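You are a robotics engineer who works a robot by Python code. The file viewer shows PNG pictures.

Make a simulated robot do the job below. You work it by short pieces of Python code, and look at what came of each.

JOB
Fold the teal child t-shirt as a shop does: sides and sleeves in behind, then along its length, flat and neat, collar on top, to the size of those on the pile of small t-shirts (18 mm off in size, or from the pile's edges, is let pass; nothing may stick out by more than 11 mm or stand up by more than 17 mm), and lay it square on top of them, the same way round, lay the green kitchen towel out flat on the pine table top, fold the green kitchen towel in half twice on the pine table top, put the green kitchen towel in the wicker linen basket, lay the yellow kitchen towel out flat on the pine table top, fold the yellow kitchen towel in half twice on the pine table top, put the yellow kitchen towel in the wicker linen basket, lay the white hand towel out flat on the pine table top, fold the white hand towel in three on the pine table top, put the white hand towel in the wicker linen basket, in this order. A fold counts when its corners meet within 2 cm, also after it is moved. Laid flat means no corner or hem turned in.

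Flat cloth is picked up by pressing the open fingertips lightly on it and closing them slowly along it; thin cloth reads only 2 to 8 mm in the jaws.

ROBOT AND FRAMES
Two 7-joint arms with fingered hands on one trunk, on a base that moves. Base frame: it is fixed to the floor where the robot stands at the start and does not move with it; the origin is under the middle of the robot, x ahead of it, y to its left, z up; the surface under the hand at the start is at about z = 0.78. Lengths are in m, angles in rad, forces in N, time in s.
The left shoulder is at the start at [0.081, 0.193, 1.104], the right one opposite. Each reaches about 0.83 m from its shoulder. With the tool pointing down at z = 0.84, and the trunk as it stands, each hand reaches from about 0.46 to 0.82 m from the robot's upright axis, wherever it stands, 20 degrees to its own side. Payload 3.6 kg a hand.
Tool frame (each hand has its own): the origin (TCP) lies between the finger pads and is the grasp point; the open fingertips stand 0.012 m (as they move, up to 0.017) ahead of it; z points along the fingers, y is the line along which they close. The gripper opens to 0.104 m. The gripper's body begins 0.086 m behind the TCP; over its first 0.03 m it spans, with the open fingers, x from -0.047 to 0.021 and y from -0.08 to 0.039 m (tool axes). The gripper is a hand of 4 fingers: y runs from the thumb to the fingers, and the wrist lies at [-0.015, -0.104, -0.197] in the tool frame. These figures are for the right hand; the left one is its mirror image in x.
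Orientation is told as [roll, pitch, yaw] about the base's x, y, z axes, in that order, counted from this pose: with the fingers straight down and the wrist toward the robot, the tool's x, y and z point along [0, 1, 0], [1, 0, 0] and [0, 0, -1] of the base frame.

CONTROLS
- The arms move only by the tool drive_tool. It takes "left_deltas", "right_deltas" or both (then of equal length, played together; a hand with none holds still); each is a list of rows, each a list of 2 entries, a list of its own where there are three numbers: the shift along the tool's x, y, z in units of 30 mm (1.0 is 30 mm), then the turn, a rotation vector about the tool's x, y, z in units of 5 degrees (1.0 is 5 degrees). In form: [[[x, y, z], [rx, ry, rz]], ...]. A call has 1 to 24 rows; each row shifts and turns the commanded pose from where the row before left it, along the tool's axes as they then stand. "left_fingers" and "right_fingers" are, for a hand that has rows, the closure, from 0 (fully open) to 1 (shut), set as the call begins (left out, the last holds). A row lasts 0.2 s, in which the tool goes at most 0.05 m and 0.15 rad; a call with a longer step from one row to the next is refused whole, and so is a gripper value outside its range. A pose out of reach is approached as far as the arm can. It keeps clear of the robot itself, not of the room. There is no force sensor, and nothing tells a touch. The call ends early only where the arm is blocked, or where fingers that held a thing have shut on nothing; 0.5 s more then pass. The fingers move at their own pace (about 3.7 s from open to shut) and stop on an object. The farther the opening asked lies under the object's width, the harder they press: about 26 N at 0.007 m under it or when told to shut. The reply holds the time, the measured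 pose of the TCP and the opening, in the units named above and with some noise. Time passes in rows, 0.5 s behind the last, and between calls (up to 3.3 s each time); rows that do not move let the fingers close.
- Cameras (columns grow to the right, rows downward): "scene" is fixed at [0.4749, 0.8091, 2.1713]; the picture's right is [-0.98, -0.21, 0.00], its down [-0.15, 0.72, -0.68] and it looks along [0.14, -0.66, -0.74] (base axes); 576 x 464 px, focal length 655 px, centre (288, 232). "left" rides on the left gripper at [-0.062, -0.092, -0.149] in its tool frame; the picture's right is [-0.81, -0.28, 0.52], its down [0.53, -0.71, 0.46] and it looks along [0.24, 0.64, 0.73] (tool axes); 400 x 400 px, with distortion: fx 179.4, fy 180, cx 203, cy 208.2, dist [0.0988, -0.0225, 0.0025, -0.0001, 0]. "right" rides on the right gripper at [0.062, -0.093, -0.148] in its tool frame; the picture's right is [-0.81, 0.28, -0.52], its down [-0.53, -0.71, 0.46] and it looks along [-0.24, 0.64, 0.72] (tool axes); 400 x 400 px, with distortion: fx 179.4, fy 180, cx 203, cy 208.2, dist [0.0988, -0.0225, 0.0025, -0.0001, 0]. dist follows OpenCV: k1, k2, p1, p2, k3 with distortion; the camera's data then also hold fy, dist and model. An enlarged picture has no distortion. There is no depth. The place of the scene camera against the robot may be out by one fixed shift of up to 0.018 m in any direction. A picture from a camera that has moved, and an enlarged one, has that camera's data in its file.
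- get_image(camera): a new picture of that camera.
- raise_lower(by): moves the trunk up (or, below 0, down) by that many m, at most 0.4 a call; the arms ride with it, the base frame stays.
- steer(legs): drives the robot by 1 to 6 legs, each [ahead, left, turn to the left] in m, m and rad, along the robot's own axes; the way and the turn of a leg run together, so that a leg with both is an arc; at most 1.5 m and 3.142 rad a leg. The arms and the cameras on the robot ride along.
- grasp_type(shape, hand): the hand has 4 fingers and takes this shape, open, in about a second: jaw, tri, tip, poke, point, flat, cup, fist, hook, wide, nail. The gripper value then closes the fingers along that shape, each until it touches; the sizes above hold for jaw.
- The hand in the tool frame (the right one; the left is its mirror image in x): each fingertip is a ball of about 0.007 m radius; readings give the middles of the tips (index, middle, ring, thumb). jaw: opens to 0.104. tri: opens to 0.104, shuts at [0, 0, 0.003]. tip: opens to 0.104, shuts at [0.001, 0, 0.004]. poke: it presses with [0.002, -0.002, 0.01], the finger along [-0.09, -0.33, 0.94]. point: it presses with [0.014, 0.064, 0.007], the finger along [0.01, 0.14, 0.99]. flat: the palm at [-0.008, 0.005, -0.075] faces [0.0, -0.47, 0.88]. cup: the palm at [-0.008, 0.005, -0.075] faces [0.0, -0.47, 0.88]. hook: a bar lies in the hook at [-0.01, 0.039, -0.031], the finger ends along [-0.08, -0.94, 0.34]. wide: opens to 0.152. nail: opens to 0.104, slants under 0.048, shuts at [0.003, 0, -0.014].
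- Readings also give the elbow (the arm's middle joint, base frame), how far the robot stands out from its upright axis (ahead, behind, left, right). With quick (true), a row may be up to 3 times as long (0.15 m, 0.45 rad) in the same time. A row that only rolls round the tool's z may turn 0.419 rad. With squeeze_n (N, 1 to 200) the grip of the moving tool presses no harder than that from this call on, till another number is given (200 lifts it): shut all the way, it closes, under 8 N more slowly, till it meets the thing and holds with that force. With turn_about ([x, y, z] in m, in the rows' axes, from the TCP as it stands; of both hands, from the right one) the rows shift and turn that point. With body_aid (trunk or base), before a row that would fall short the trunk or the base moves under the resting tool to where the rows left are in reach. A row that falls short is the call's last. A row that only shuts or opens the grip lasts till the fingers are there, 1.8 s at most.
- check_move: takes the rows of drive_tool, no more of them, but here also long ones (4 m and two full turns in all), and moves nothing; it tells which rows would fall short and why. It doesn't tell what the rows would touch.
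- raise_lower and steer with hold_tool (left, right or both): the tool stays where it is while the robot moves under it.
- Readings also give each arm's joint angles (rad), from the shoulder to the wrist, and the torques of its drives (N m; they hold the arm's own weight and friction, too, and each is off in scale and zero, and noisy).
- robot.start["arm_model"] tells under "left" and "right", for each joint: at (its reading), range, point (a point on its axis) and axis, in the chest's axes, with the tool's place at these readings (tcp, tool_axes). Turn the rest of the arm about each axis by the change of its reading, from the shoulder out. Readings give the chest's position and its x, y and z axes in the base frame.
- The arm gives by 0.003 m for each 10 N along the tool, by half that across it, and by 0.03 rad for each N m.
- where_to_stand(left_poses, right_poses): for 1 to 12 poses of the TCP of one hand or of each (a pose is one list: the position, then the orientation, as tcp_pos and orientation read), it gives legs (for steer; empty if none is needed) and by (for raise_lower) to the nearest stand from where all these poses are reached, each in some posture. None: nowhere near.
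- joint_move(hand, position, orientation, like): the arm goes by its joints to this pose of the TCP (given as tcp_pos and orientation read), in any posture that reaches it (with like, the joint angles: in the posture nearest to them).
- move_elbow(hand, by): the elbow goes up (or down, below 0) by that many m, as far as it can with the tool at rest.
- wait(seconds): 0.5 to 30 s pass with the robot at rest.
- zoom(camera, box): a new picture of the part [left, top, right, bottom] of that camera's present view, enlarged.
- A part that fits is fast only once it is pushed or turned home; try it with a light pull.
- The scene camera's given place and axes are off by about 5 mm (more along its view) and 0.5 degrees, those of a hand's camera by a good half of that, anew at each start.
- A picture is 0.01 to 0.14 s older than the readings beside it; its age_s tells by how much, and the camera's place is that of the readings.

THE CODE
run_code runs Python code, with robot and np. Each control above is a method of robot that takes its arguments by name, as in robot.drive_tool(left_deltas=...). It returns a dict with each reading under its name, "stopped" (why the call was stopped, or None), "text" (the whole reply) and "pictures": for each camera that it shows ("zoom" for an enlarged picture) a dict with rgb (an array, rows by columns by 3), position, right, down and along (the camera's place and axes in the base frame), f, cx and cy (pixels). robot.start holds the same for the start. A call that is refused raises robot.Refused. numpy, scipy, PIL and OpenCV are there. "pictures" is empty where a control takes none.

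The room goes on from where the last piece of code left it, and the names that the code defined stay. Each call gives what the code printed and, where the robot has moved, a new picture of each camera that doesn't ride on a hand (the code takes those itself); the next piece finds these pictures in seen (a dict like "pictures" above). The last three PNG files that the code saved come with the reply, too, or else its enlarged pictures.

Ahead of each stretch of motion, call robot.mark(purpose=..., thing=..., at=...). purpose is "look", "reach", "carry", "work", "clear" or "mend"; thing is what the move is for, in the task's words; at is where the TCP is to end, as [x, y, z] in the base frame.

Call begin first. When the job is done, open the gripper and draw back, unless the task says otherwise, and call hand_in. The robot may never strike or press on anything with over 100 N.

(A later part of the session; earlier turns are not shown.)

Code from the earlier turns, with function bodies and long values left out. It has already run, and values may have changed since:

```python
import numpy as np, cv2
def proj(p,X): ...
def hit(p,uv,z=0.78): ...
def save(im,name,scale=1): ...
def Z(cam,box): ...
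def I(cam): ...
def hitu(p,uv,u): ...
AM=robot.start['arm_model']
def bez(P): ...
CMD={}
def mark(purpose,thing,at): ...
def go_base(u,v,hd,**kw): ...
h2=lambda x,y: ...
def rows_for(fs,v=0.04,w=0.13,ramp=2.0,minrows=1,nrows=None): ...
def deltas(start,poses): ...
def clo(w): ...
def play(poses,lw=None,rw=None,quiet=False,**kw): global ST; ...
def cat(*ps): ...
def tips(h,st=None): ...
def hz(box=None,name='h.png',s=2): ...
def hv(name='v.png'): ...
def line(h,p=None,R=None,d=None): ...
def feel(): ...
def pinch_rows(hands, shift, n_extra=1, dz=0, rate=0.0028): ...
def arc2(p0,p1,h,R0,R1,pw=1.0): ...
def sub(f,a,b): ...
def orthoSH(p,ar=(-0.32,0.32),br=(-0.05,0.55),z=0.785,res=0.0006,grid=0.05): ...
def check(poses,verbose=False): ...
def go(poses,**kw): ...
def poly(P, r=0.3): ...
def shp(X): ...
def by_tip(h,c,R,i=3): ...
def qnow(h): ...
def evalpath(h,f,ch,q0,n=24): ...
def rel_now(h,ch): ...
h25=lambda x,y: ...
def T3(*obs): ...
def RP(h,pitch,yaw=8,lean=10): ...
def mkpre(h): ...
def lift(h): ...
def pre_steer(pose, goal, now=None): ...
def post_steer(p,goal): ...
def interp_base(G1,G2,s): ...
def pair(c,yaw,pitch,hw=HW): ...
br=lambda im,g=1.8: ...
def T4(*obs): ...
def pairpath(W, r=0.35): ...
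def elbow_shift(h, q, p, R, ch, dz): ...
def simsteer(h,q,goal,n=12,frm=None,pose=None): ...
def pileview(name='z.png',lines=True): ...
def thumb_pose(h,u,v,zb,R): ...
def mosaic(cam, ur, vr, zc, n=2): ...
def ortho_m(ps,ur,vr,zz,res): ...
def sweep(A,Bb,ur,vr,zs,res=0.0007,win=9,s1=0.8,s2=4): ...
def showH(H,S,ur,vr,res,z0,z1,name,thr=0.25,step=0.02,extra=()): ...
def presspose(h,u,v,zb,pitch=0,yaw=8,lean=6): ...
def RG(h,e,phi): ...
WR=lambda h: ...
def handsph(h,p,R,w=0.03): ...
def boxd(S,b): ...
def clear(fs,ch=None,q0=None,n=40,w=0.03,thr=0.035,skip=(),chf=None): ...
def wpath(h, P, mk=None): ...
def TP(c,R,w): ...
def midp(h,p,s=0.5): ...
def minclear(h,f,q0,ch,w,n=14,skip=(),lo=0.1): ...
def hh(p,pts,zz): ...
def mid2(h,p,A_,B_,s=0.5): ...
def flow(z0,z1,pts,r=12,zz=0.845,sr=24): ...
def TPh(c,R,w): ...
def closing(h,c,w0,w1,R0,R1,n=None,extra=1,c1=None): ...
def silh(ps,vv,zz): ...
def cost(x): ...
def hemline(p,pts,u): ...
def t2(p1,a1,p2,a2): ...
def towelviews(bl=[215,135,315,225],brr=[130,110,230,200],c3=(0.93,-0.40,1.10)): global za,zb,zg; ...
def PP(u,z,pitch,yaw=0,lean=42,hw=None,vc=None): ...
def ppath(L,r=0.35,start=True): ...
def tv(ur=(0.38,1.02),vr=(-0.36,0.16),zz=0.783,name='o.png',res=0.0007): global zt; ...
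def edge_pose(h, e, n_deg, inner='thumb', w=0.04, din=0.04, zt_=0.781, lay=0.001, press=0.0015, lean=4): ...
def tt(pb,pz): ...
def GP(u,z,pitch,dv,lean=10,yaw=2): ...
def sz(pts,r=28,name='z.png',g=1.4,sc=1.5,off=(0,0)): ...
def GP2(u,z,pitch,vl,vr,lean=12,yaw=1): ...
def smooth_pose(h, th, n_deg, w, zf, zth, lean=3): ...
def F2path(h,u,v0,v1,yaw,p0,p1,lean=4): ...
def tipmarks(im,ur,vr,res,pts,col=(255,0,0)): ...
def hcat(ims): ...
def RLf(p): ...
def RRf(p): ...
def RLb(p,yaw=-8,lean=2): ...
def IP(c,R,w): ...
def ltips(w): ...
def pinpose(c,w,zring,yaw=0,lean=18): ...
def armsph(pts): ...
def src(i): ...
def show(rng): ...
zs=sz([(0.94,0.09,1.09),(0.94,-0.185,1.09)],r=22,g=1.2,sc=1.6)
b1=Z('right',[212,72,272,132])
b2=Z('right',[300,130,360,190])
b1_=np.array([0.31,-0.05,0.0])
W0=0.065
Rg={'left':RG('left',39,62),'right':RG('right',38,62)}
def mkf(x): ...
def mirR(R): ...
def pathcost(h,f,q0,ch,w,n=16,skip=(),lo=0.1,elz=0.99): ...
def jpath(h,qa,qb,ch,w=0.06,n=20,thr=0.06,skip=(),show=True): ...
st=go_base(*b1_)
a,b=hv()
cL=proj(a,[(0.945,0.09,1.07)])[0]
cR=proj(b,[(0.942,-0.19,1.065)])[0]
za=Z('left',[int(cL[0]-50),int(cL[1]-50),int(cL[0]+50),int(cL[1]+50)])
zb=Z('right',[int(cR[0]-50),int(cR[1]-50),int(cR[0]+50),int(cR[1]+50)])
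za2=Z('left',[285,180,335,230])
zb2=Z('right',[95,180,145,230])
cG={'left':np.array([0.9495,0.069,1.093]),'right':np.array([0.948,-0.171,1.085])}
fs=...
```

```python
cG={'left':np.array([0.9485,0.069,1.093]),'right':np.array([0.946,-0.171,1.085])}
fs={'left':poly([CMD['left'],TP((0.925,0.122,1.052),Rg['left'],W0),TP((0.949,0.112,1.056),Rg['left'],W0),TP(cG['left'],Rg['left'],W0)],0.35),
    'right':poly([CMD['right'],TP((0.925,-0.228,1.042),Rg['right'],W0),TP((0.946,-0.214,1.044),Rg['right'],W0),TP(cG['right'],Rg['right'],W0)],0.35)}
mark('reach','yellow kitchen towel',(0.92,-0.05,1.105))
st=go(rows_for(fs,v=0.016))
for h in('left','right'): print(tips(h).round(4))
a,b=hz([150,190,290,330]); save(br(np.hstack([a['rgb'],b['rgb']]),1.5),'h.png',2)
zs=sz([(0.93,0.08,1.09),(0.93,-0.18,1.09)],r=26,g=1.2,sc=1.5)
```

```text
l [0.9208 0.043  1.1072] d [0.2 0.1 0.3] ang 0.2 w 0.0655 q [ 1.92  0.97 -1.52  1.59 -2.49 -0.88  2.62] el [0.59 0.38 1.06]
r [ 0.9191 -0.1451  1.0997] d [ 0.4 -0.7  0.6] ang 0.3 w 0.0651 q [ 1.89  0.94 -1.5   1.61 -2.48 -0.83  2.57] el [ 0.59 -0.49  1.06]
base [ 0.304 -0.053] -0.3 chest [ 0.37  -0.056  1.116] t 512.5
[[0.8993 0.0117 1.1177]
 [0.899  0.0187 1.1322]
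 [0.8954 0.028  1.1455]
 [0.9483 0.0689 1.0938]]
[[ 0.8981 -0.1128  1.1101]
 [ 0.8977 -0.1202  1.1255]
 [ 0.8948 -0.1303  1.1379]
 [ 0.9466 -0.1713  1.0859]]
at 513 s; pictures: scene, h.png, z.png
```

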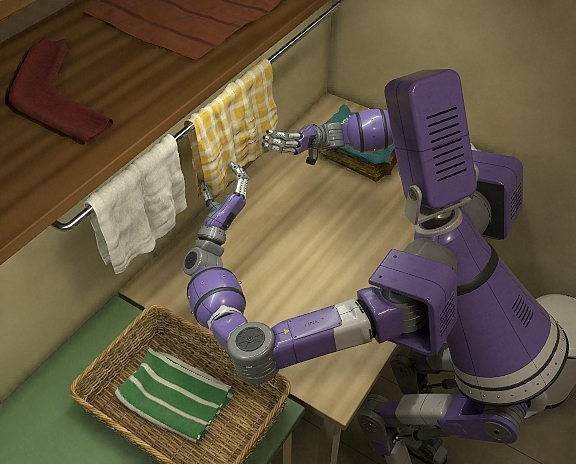

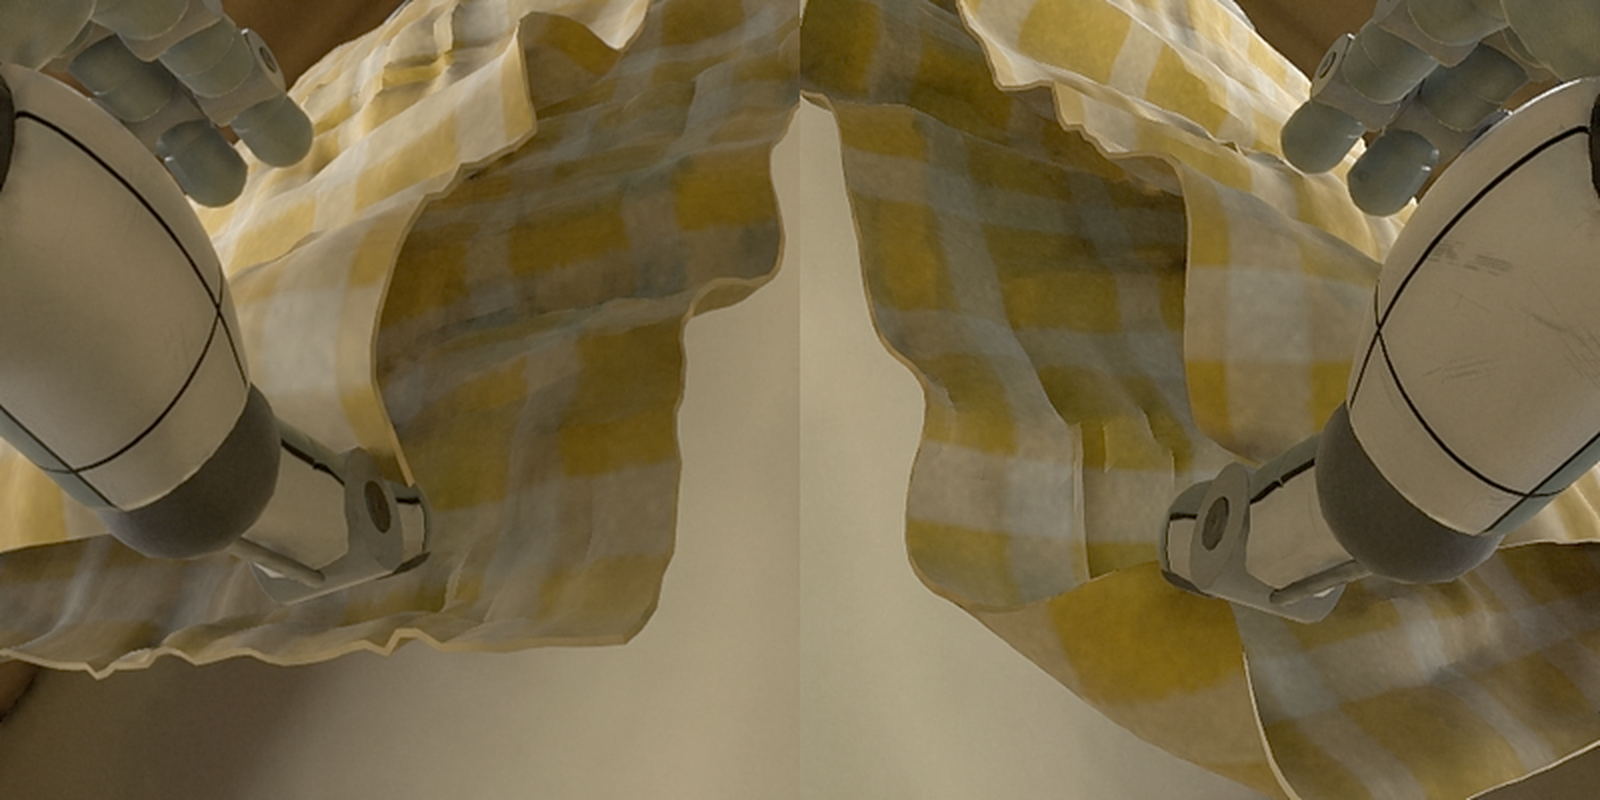

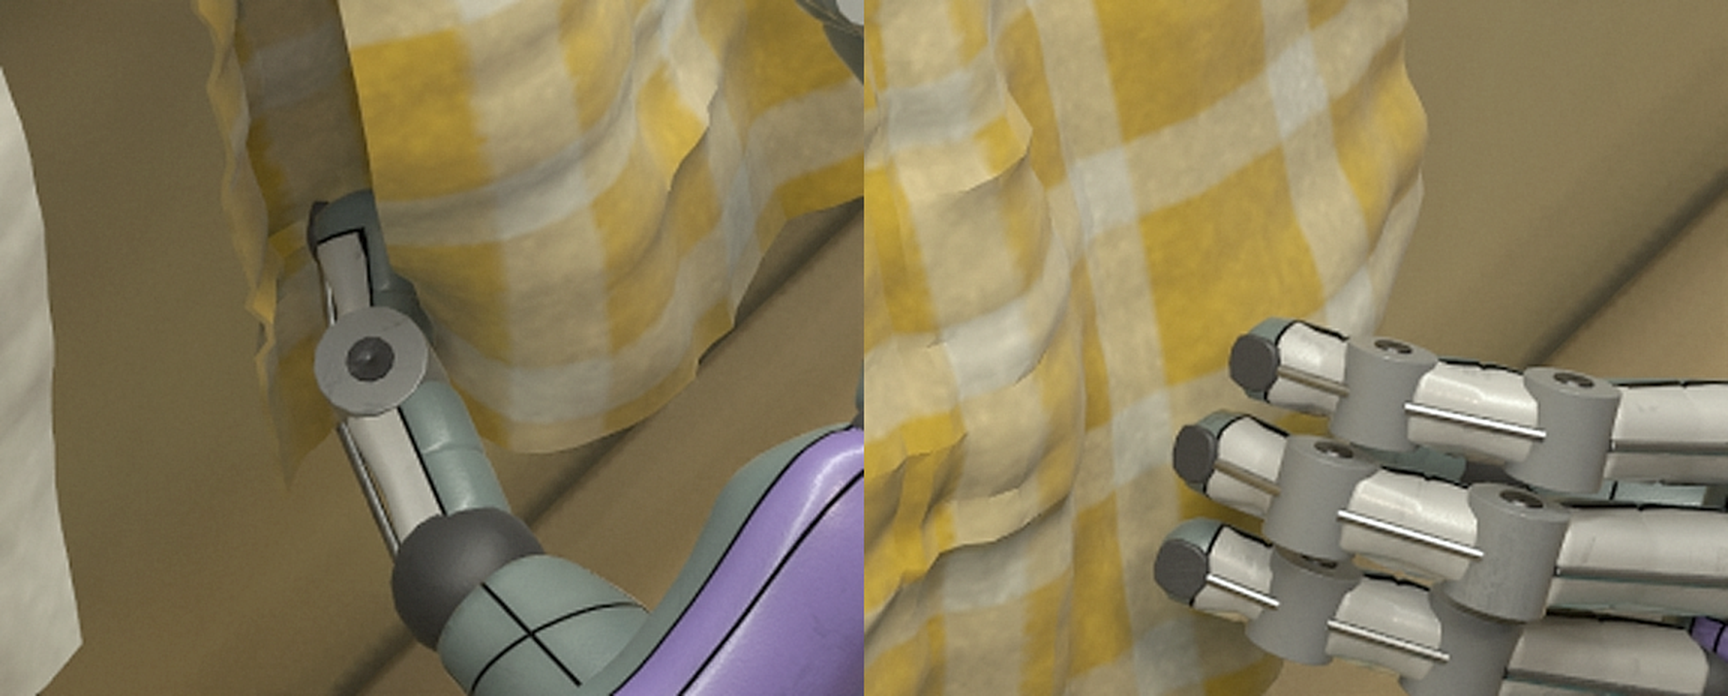

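```python
a=I('left'); b=I('right')
cL=proj(a,[(0.945,-0.17,1.085)])[0]; cR=proj(b,[(0.945,0.07,1.09)])[0]; print(cL,cR)
za2=Z('left',[int(cL[0]-30),int(cL[1]-30),int(cL[0]+30),int(cL[1]+30)]); zb2=Z('right',[int(cR[0]-30),int(cR[1]-30),int(cR[0]+30),int(cR[1]+30)]); save(br(np.hstack([za2['rgb'],zb2['rgb']]),1.5),'h.png',2)
za=Z('left',[170,230,280,340]); zb=Z('right',[125,240,245,360]); save(br(np.hstack([za['rgb'],zb['rgb']]),1.6),'h2.png',2)
```

```text
[273.79960382 175.55154642] [137.10554923 178.66081876]
at 513 s; pictures: h.png, h2.png
```

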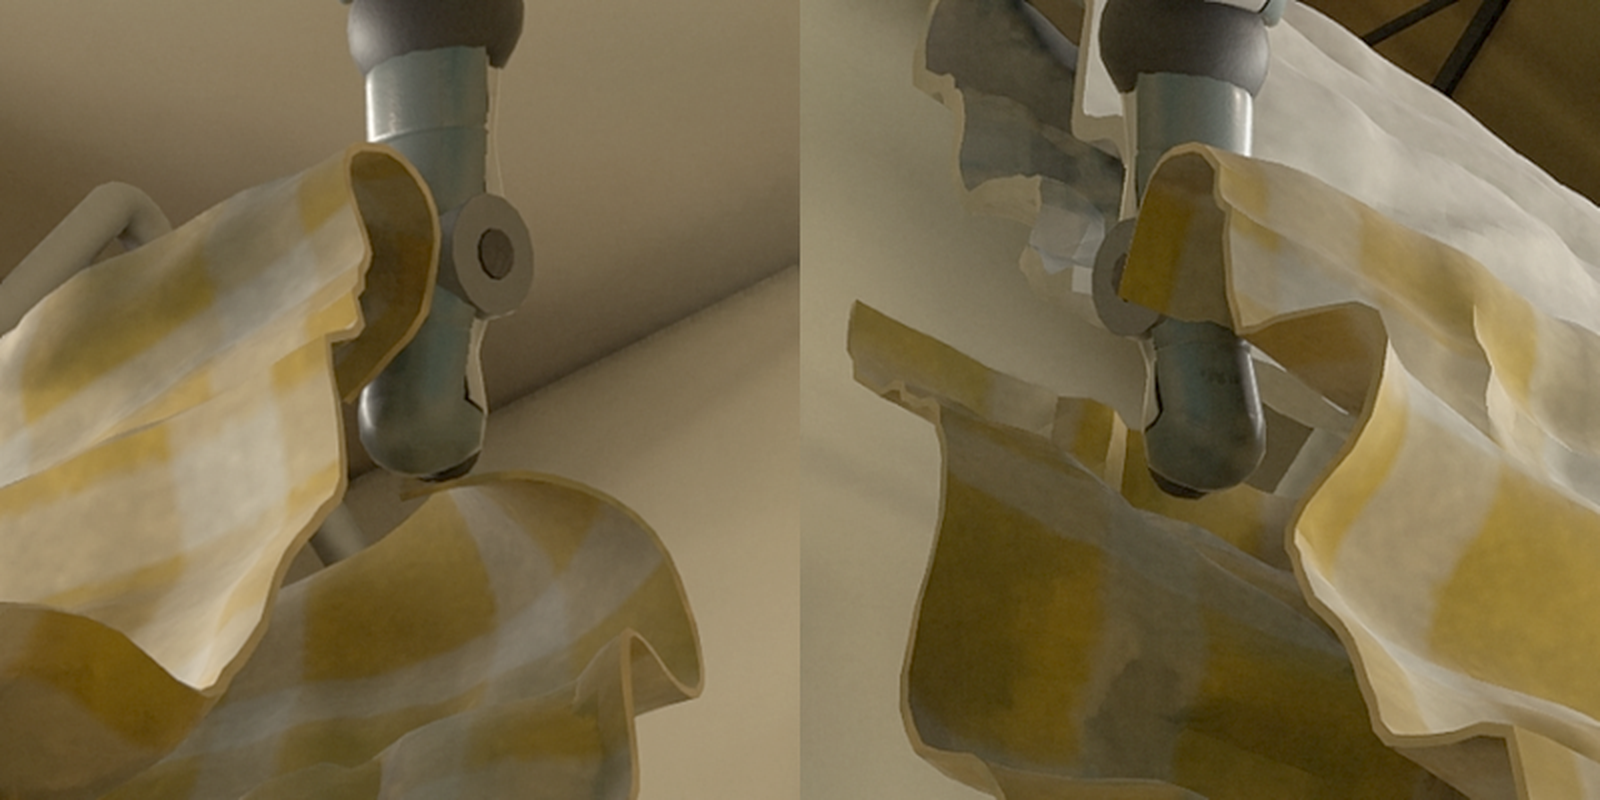

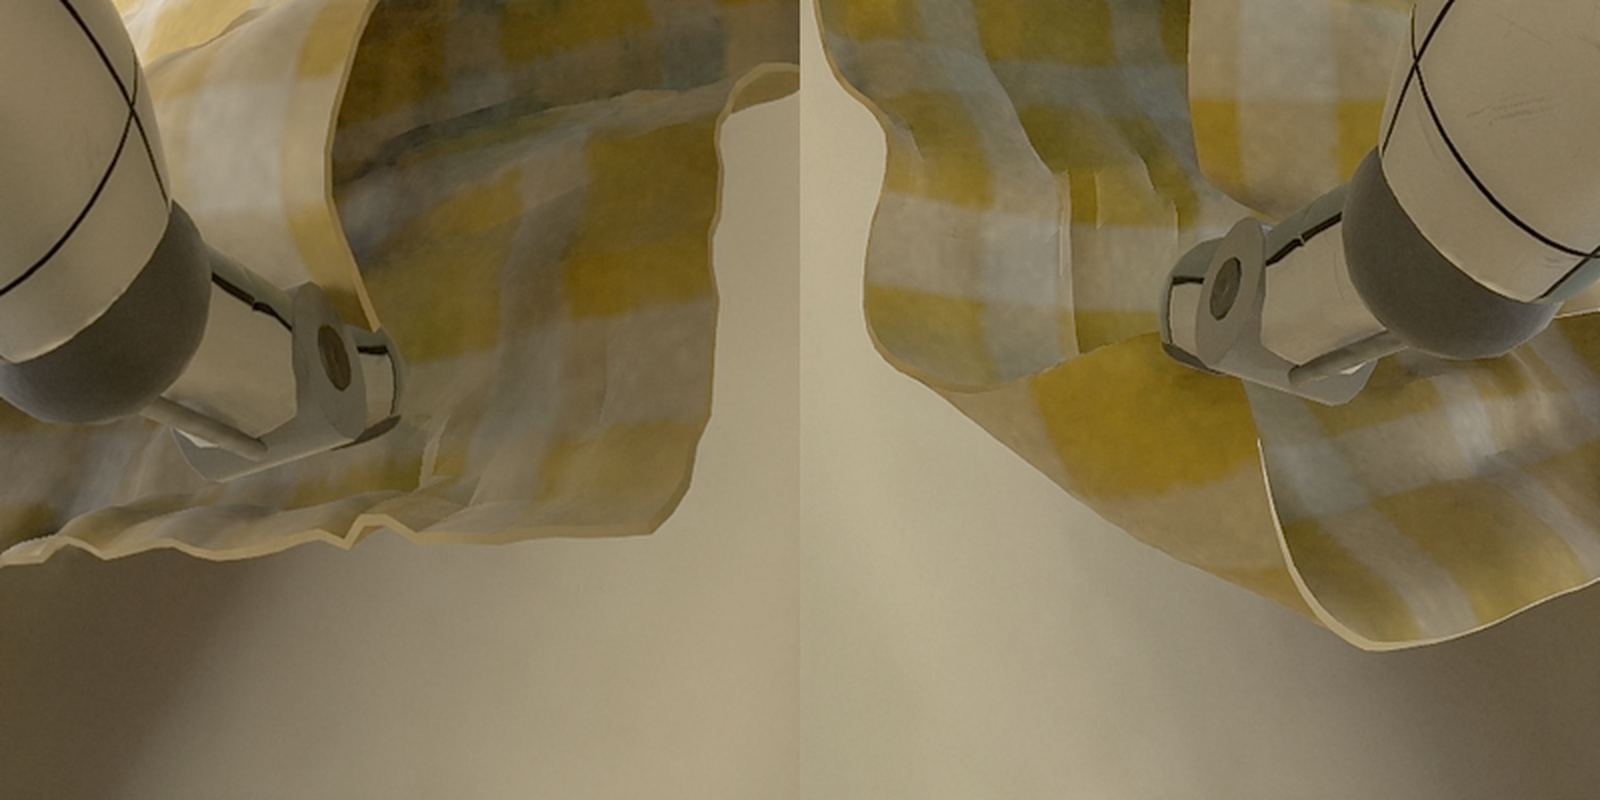

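```python
Rg2={'left':RG('left',44,62),'right':RG('right',44,62)}
W1=0.098
cD={'left':np.array([0.976,0.071,1.063]),'right':np.array([0.973,-0.182,1.073])}
n=7
gl=bez([(cG['left'],Rg['left']),(np.array([0.952,0.073,1.061]),Rg2['left']),(cD['left'],Rg2['left'])])
gr=bez([(cG['right'],Rg['right']),(np.array([0.952,-0.184,1.072]),Rg2['right']),(cD['right'],Rg2['right'])])
P={h:[TPh(*g((i+1)/n),min(W1,W0+0.0056*(i+1.2))) for i in range(n)] for h,g in(('left',gl),('right',gr))}
clear({'left':lambda s:TPh(*gl(s),W1),'right':lambda s:TPh(*gr(s),W1)},w=W1,thr=0.035,skip=('yellow',))
mark('mend','yellow kitchen towel',(0.93,-0.05,1.09))
st=go(P,lw=W1,rw=W1)
def railviews(pl=None,pr=None,r=55):
    global a,b,za,zb,za2,zb2
    a=I('left'); b=I('right'); tl=tips('left')[3] if pl is None else pl; tr=tips('right')[3] if pr is None else pr
    def bx(c,r): 
        c=np.clip(c,r,400-r); return [int(c[0]-r),int(c[1]-r),int(c[0]+r),int(c[1]+r)]
    za=Z('left',bx(proj(a,[tl])[0]+[0,-15],r+10)); zb=Z('right',bx(proj(b,[tr])[0]+[0,-15],r+10))
    za2=Z('left',bx(proj(a,[tr])[0],32)); zb2=Z('right',bx(proj(b,[tl])[0],32))
    save(br(np.hstack([za['rgb'],zb['rgb']]),1.6),'h.png',2); save(br(np.hstack([zb2['rgb'],za2['rgb']]),1.6),'h2.png',2)
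railviews()
zs=sz([(0.94,0.08,1.09),(0.94,-0.18,1.09)],r=26,g=1.2,sc=1.3)
```

```text
left err 0.0 margin 0.3 (1.0, 5) q [ 1.9   0.86 -1.55  1.39 -2.56 -1.06  2.66] el [0.61 0.35 1.05] | white 0.033@1.00#10
right err 0.0 margin 0.29 (1.0, 5) q [ 1.91  0.86 -1.54  1.41 -2.57 -1.04  2.68] el [ 0.61 -0.47  1.05] | 
  arms apart 0.064@0.00 #0 #0
l [0.9337 0.0363 1.0812] d [-0.6 -0.4 -0. ] ang 0.3 w 0.0952 q [ 1.96  0.86 -1.66  1.4  -2.48 -1.08  2.61] el [0.61 0.35 1.06]
r [ 0.9312 -0.1477  1.0914] d [-0.2  0.1  0.2] ang 0.4 w 0.0963 q [ 2.    0.85 -1.68  1.41 -2.47 -1.07  2.62] el [ 0.61 -0.47  1.07]
base [ 0.304 -0.053] -0.3 chest [ 0.37  -0.056  1.117] t 514.9
at 515 s; pictures: scene, h.png, h2.png, z.png
```

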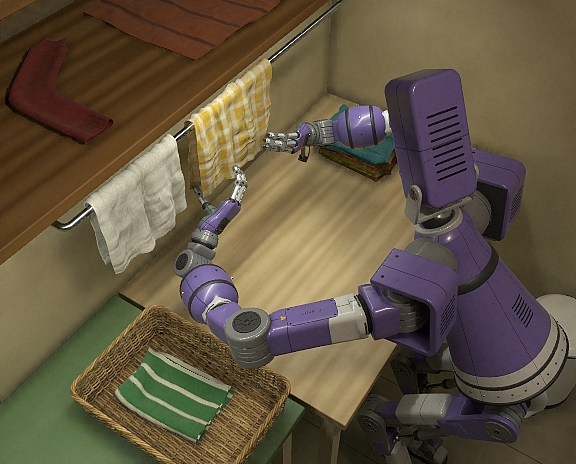

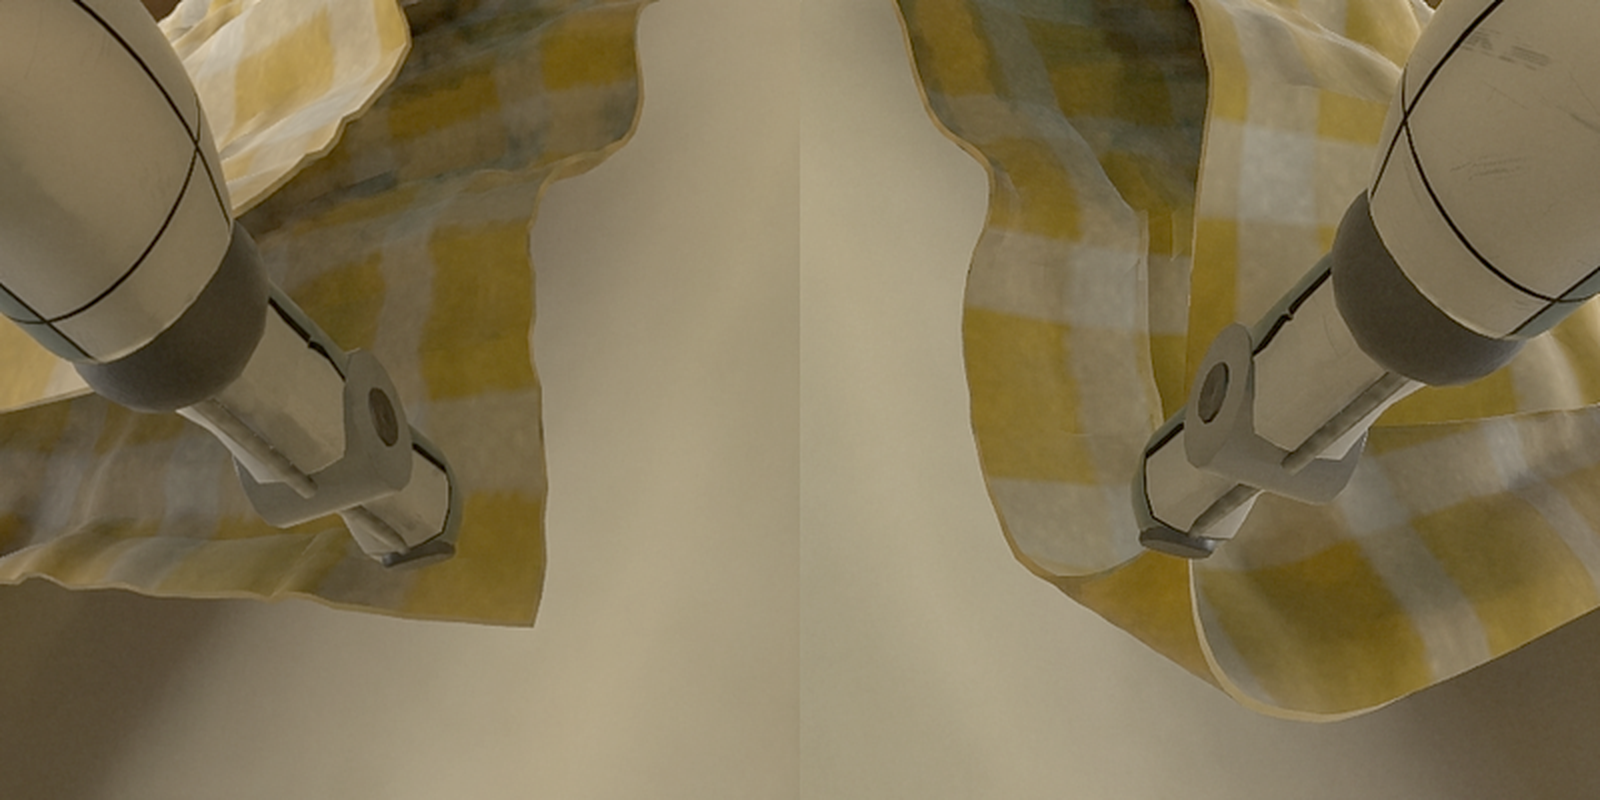

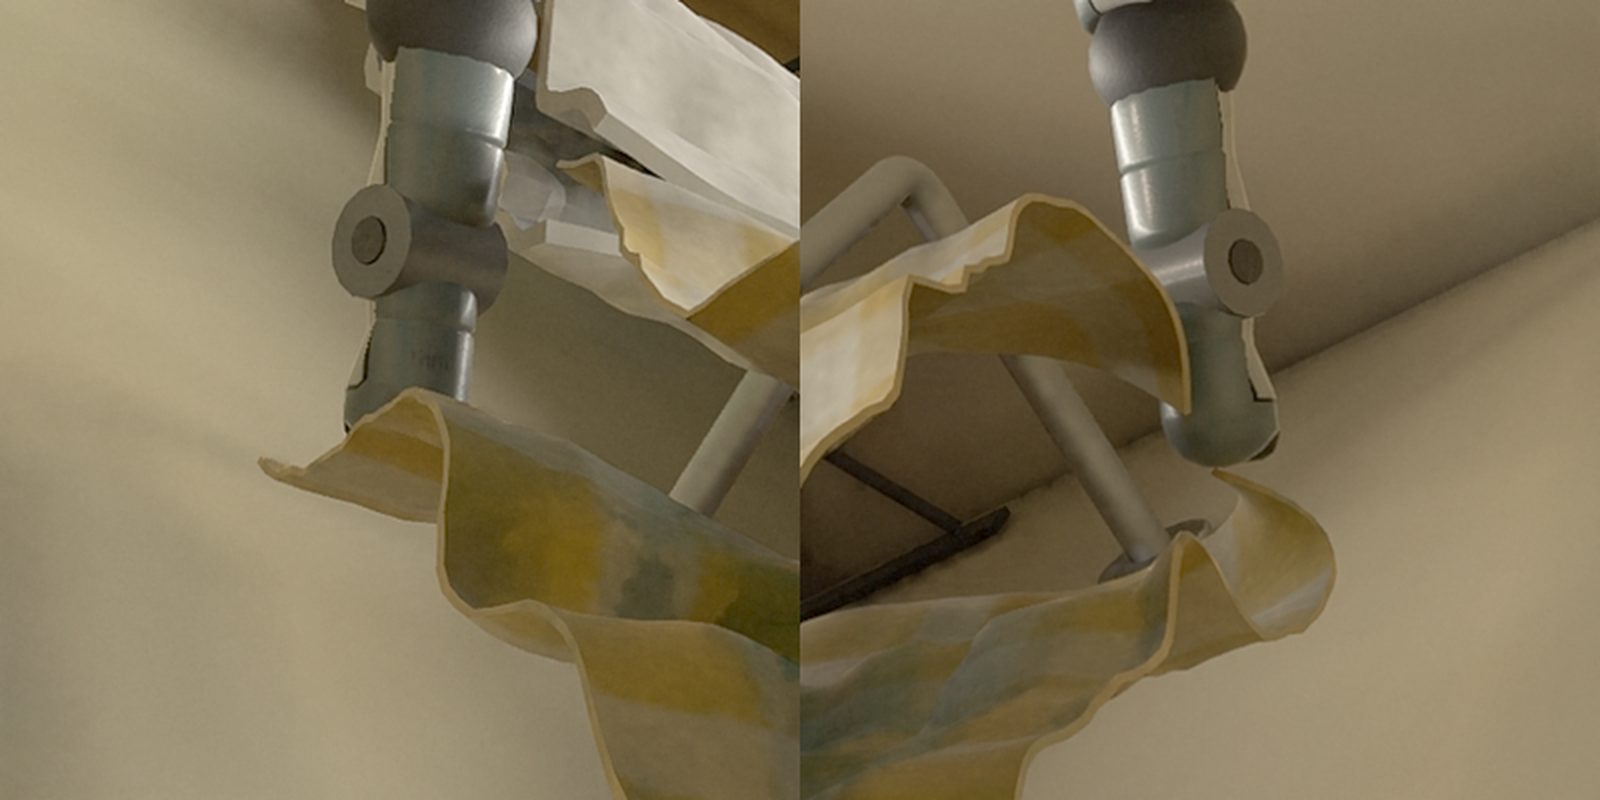

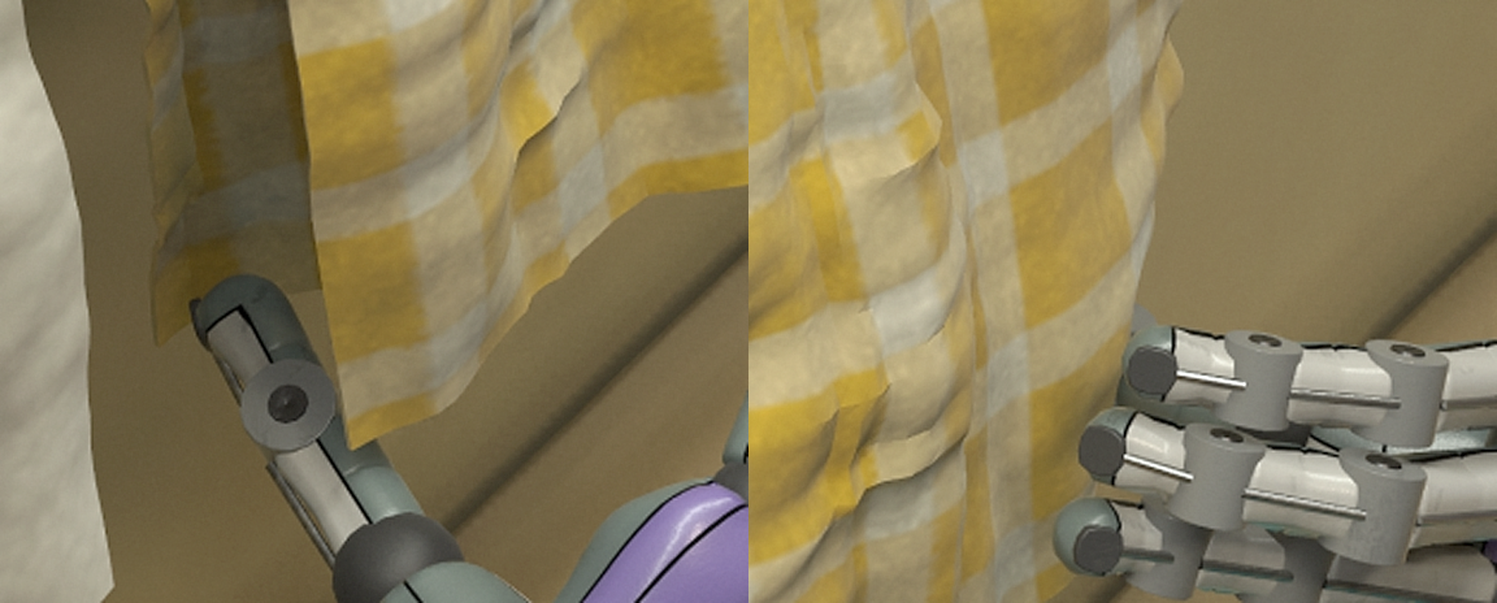

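```python
print('FL',T4((zb2,(557/2,163/2)),(zs[0],(352/1.3,450/1.3))))
print('tip',T4((zb2,(410/2,415/2)),(zs[0],(240/1.3,312/1.3))),tips('left')[3].round(4))
print('knuckle',T4((zb2,(425/2,255/2)),(zs[0],(295/1.3,410/1.3))))
print('ball',T4((zb2,(452/2,25/2)),(zs[0],(398/1.3,575/1.3))))
p,R=CMD['left']
for n_,X in (('kn',T4((zb2,(425/2,255/2)),(zs[0],(295/1.3,410/1.3)))[0]),('ball',T4((zb2,(452/2,25/2)),(zs[0],(398/1.3,575/1.3)))[0])): print(n_,(R.T@(X-p)).round(4))
```

```text
FL (array([0.9367, 0.0942, 1.0706]), [[0.9, 2.4], [1.3, 3.2]])
tip (array([0.9768, 0.0746, 1.0657]), [[1.4, 2.7], [1.1, 3.7]]) [0.9752 0.0718 1.062 ]
knuckle (array([0.9573, 0.0844, 1.0596]), [[2.6, 6.1], [3.0, 8.0]])
ball (array([0.9269, 0.0973, 1.049 ]), [[0.9, 3.0], [1.8, 3.5]])
kn [ 0.0033 -0.0535 -0.0198]
ball [-0.     -0.0441 -0.053 ]
at 515 s; pictures: none, as the robot has not moved
```

```python
print(np.array(AM['left']['range']).round(2).tolist())
W2=0.08
for e_ in (56,62,68):
    Rg3={'left':RG('left',e_,60),'right':RG('right',e_,56)}
    cE={'left':np.array([0.975,0.070,1.064]),'right':np.array([0.974,-0.182,1.066])}
    cU={'left':np.array([0.973,0.069,1.094]),'right':np.array([0.973,-0.174,1.086])}
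    print(e_); clear({h:poly([CMD[h],TPh(cE[h],Rg3[h],W2),TPh(cU[h],Rg3[h],W2)],0.3) for h in cE},w=W2,thr=0.04,skip=('yellow',))
```

```text
[[-1.15, 2.97], [-0.4, 2.57], [-2.57, 2.57], [0.03, 2.51], [-2.86, 2.86], [-2.01, 2.01], [-3.0, 3.0]]
56
left err 0.0 margin 0.24 (1.0, 7) q [ 2.    0.74 -1.67  1.11 -2.56 -1.41  2.77] el [0.64 0.32 1.07] | white 0.004@1.00#10
right err 0.0 margin 0.28 (1.0, 7) q [ 1.96  0.69 -1.66  1.08 -2.51 -1.44  2.72] el [ 0.64 -0.43  1.06] | 
  arms apart 0.101@0.00 #0 #0
62
left err 0.0 margin 0.19 (1.0, 7) q [ 1.99  0.66 -1.67  0.93 -2.6  -1.59  2.82] el [0.65 0.3  1.07] | white -0.002@1.00#10
right err 0.0 margin 0.23 (1.0, 7) q [ 1.95  0.6  -1.66  0.9  -2.55 -1.62  2.78] el [ 0.65 -0.4   1.05] | 
  arms apart 0.101@0.00 #0 #0
68
left err 0.0 margin 0.12 (1.0, 7) q [ 1.99  0.54 -1.67  0.69 -2.61 -1.8   2.88] el [0.67 0.27 1.06] | white -0.006@1.00#10
right err 0.0 margin 0.13 (0.65, 6) q [ 1.95  0.48 -1.66  0.64 -2.56 -1.83  2.85] el [ 0.67 -0.37  1.05] | 
  arms apart 0.101@0.00 #0 #0
at 515 s; pictures: none, as the robot has not moved
```

```python
Rg3={'left':RG('left',58,54),'right':RG('right',60,54)}
clear({h:poly([CMD[h],TPh(cE[h],Rg3[h],W2),TPh(cU[h],Rg3[h],W2)],0.3) for h in cE},w=W2,thr=0.04,skip=('yellow',))
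P={h:closing(h,cD[h],0.096,W2,Rg2[h],Rg3[h],n=5,extra=0,c1=cE[h]) for h in cE}
st=go(P,lw=W2,rw=W2)
railviews()
zs=sz([(0.94,0.08,1.09),(0.94,-0.18,1.09)],r=26,g=1.2,sc=1.3)
```

```text
left err 0.0 margin 0.26 (1.0, 7) q [ 1.94  0.69 -1.63  1.04 -2.51 -1.5   2.74] el [0.64 0.31 1.05] | white 0.007@1.00#10, bskR 0.038@0.50#14
right err 0.0 margin 0.26 (1.0, 7) q [ 1.94  0.63 -1.65  0.96 -2.52 -1.57  2.74] el [ 0.65 -0.41  1.05] | 
  arms apart 0.101@0.00 #0 #0
l [0.9328 0.0511 1.0776] d [-0.1 -0.5  0.2] ang 0.1 w 0.0807 q [ 1.92  0.65 -1.68  0.97 -2.49 -1.57  2.71] el [0.65 0.3  1.04]
r [ 0.9312 -0.1649  1.0784] d [ 0.1 -0.1 -0.1] ang 0.3 w 0.0792 q [ 1.93  0.61 -1.72  0.9  -2.47 -1.64  2.73] el [ 0.65 -0.4   1.05]
base [ 0.304 -0.053] -0.3 chest [ 0.37  -0.056  1.116] t 516.9
at 517 s; pictures: scene, h.png, h2.png, z.png
```

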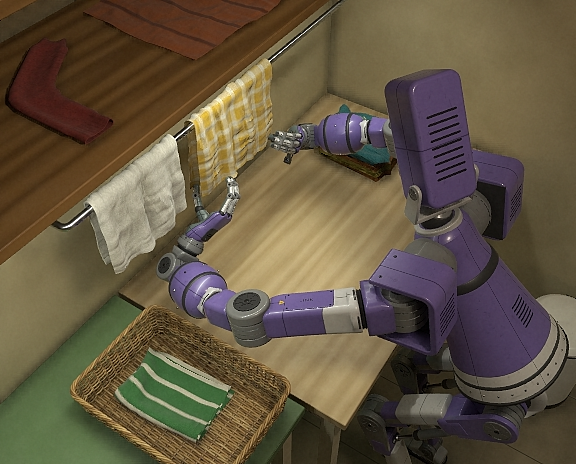

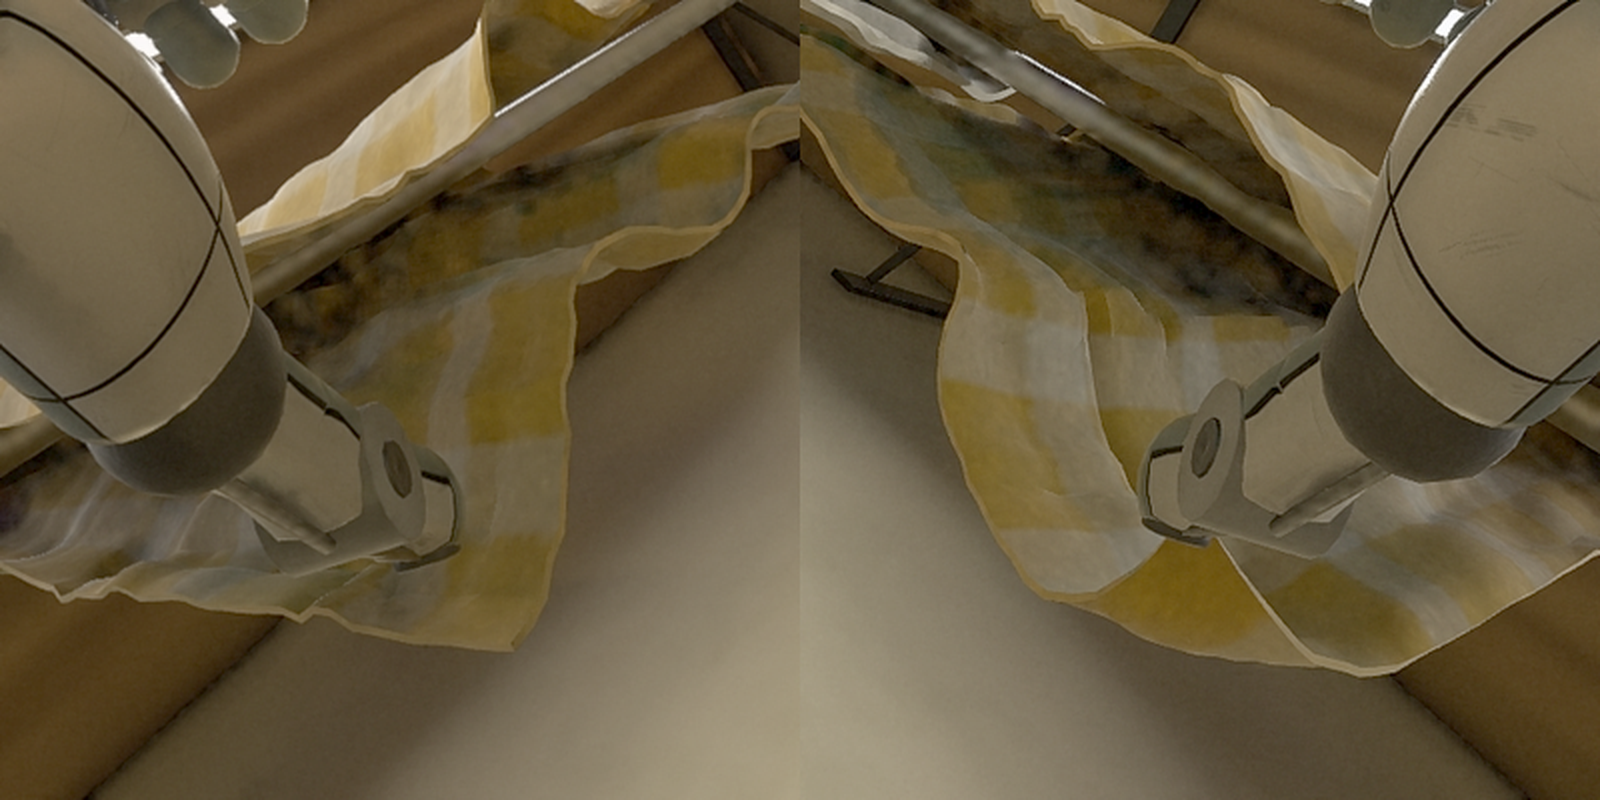

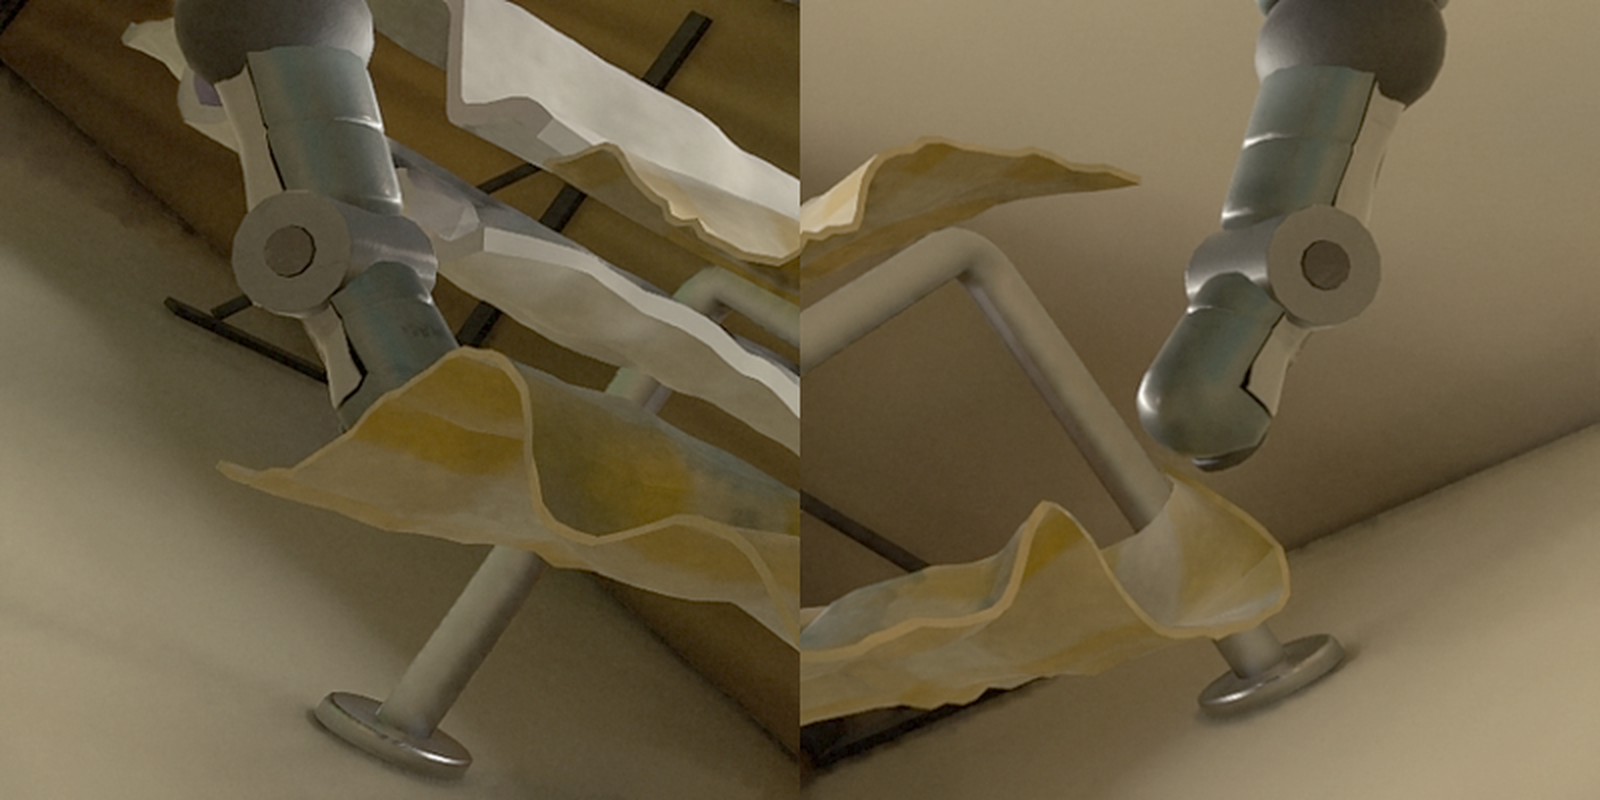

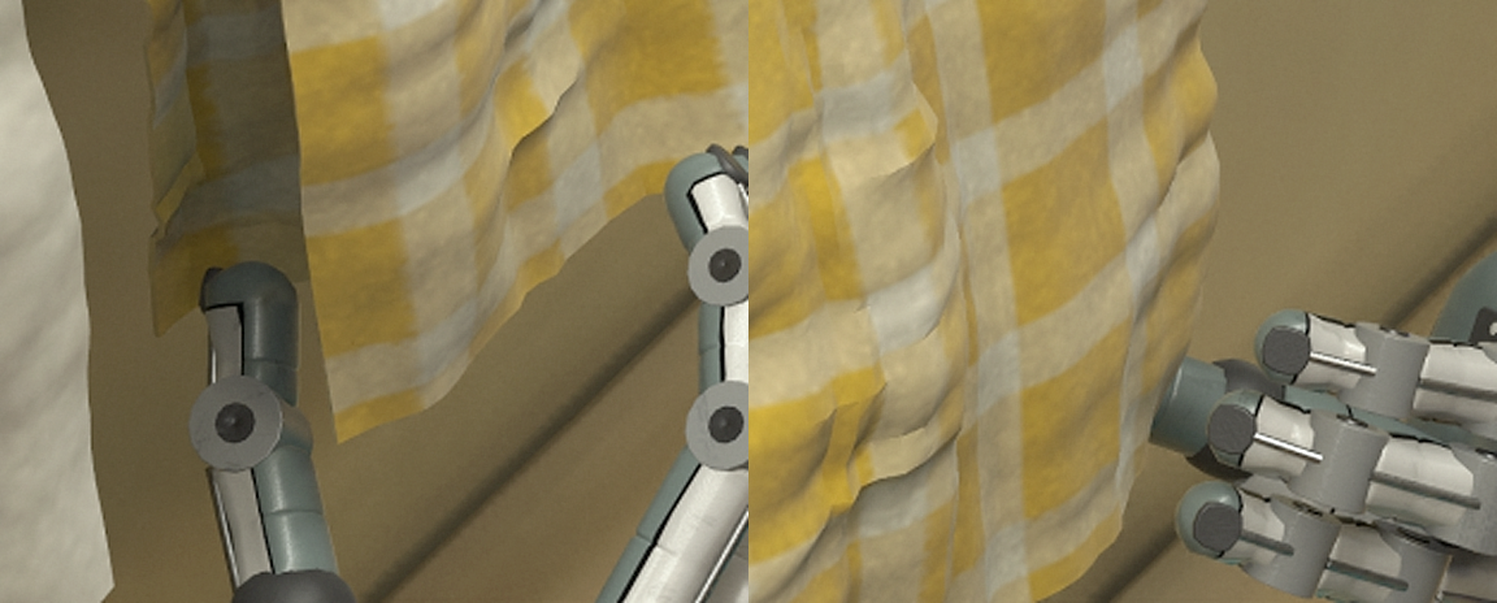

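```python
print('FL',T4((zb2,(548/2,163/2)),(zs[0],(338/1.3,443/1.3))))
print('FR',T4((za2,(340/2,182/2)),(zs[1],((1118-749)/1.3,538/1.3))))
cU={'left':np.array([0.973,0.070,1.094]),'right':np.array([0.973,-0.174,1.086])}
def shaft(h,c,R,w):
    p,_=TPh(c,R,w); t=w/2+0.008
    return np.array([p+R@np.array(x) for x in ((0,-t,0.003),(0,-t-0.001,-0.02),(0,-0.043,-0.053))])
for h in cU: print(h,shaft(h,cU[h],Rg3[h],W2).round(4).tolist())
```

```text
FL (array([0.9385, 0.0953, 1.072 ]), [[0.9, 2.7], [1.5, 3.4]])
FR (array([ 0.94  , -0.1666,  1.0479]), [[-1.0, -14.2], [-13.1, -8.3]])
left [[0.9732, 0.0701, 1.0939], [0.9618, 0.0863, 1.0822], [0.9393, 0.1064, 1.0676]]
right [[0.9732, -0.1741, 1.0859], [0.9625, -0.1906, 1.0739], [0.9408, -0.2113, 1.0589]]
at 517 s; pictures: none, as the robot has not moved
```

```python
for z in (1.059,1.062,1.065): print(z,hit(za2,np.array([[340,182],[230,150],[130,138],[70,165]])/2,z).round(4).tolist())
zr=Z('right',[150,200,300,350]); save(br(zr['rgb'],1.7),'h.png',2)
print(proj(zr,np.array([[0.945,-0.193,1.062]]))*2)
```

```text
1.059 [[0.9439, -0.19, 1.059], [0.9323, -0.1672, 1.059], [0.9245, -0.1451, 1.059], [0.9239, -0.1275, 1.059]]
1.062 [[0.9442, -0.1976, 1.062], [0.9323, -0.1743, 1.062], [0.9243, -0.1517, 1.062], [0.9237, -0.1337, 1.062]]
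1.065 [[0.9444, -0.2053, 1.065], [0.9322, -0.1814, 1.065], [0.9241, -0.1584, 1.065], [0.9234, -0.14, 1.065]]
[[331.3452495  377.66561885]]
at 517 s; pictures: h.png
```

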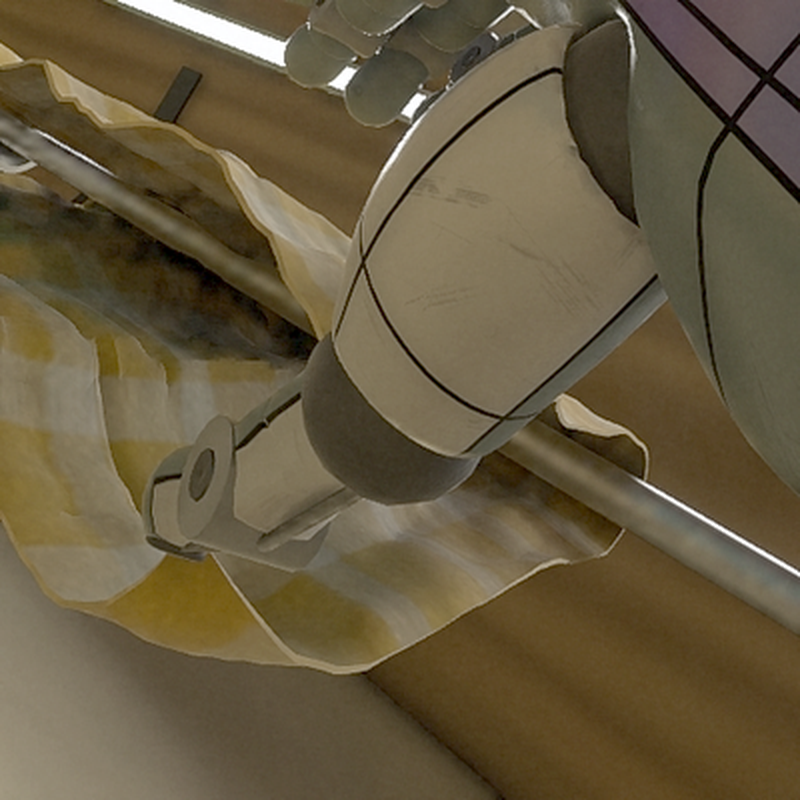

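```python
cU={'left':np.array([0.973,0.070,1.095]),'right':np.array([0.976,-0.177,1.087])}
cF={'left':np.array([0.925,0.069,1.097]),'right':np.array([0.925,-0.173,1.088])}
mark('reach','yellow kitchen towel',(0.915,-0.05,1.097))
st=go(rows_for({h:line(h,*TPh(cU[h],Rg3[h],W2)) for h in cU},v=0.012,ramp=1),quiet=True)
Rg4={'left':RG('left',62,56),'right':RG('right',64,56)}
P={h:closing(h,cU[h],W2,0.032,Rg3[h],Rg4[h],n=9,extra=0,c1=cF[h]) for h in cU}
st=go(P,lw=0.032,rw=0.032)
railviews()
zs=sz([(0.92,0.08,1.09),(0.92,-0.18,1.09)],r=26,g=1.2,sc=1.3)
```

```text
l [0.9023 0.0624 1.1023] d [-0.3  0.4  0.5] ang 0.2 w 0.0316 q [ 2.02  0.76 -1.78  1.12 -2.48 -1.58  2.7 ] el [0.63 0.33 1.07]
r [ 0.9021 -0.1672  1.0928] d [-0.2 -0.6  0.5] ang 0.2 w 0.0316 q [ 1.98  0.69 -1.73  1.04 -2.52 -1.63  2.71] el [ 0.64 -0.43  1.06]
base [ 0.304 -0.053] -0.3 chest [ 0.37  -0.056  1.116] t 521.0
at 522 s; pictures: scene, h.png, h2.png, z.png
```

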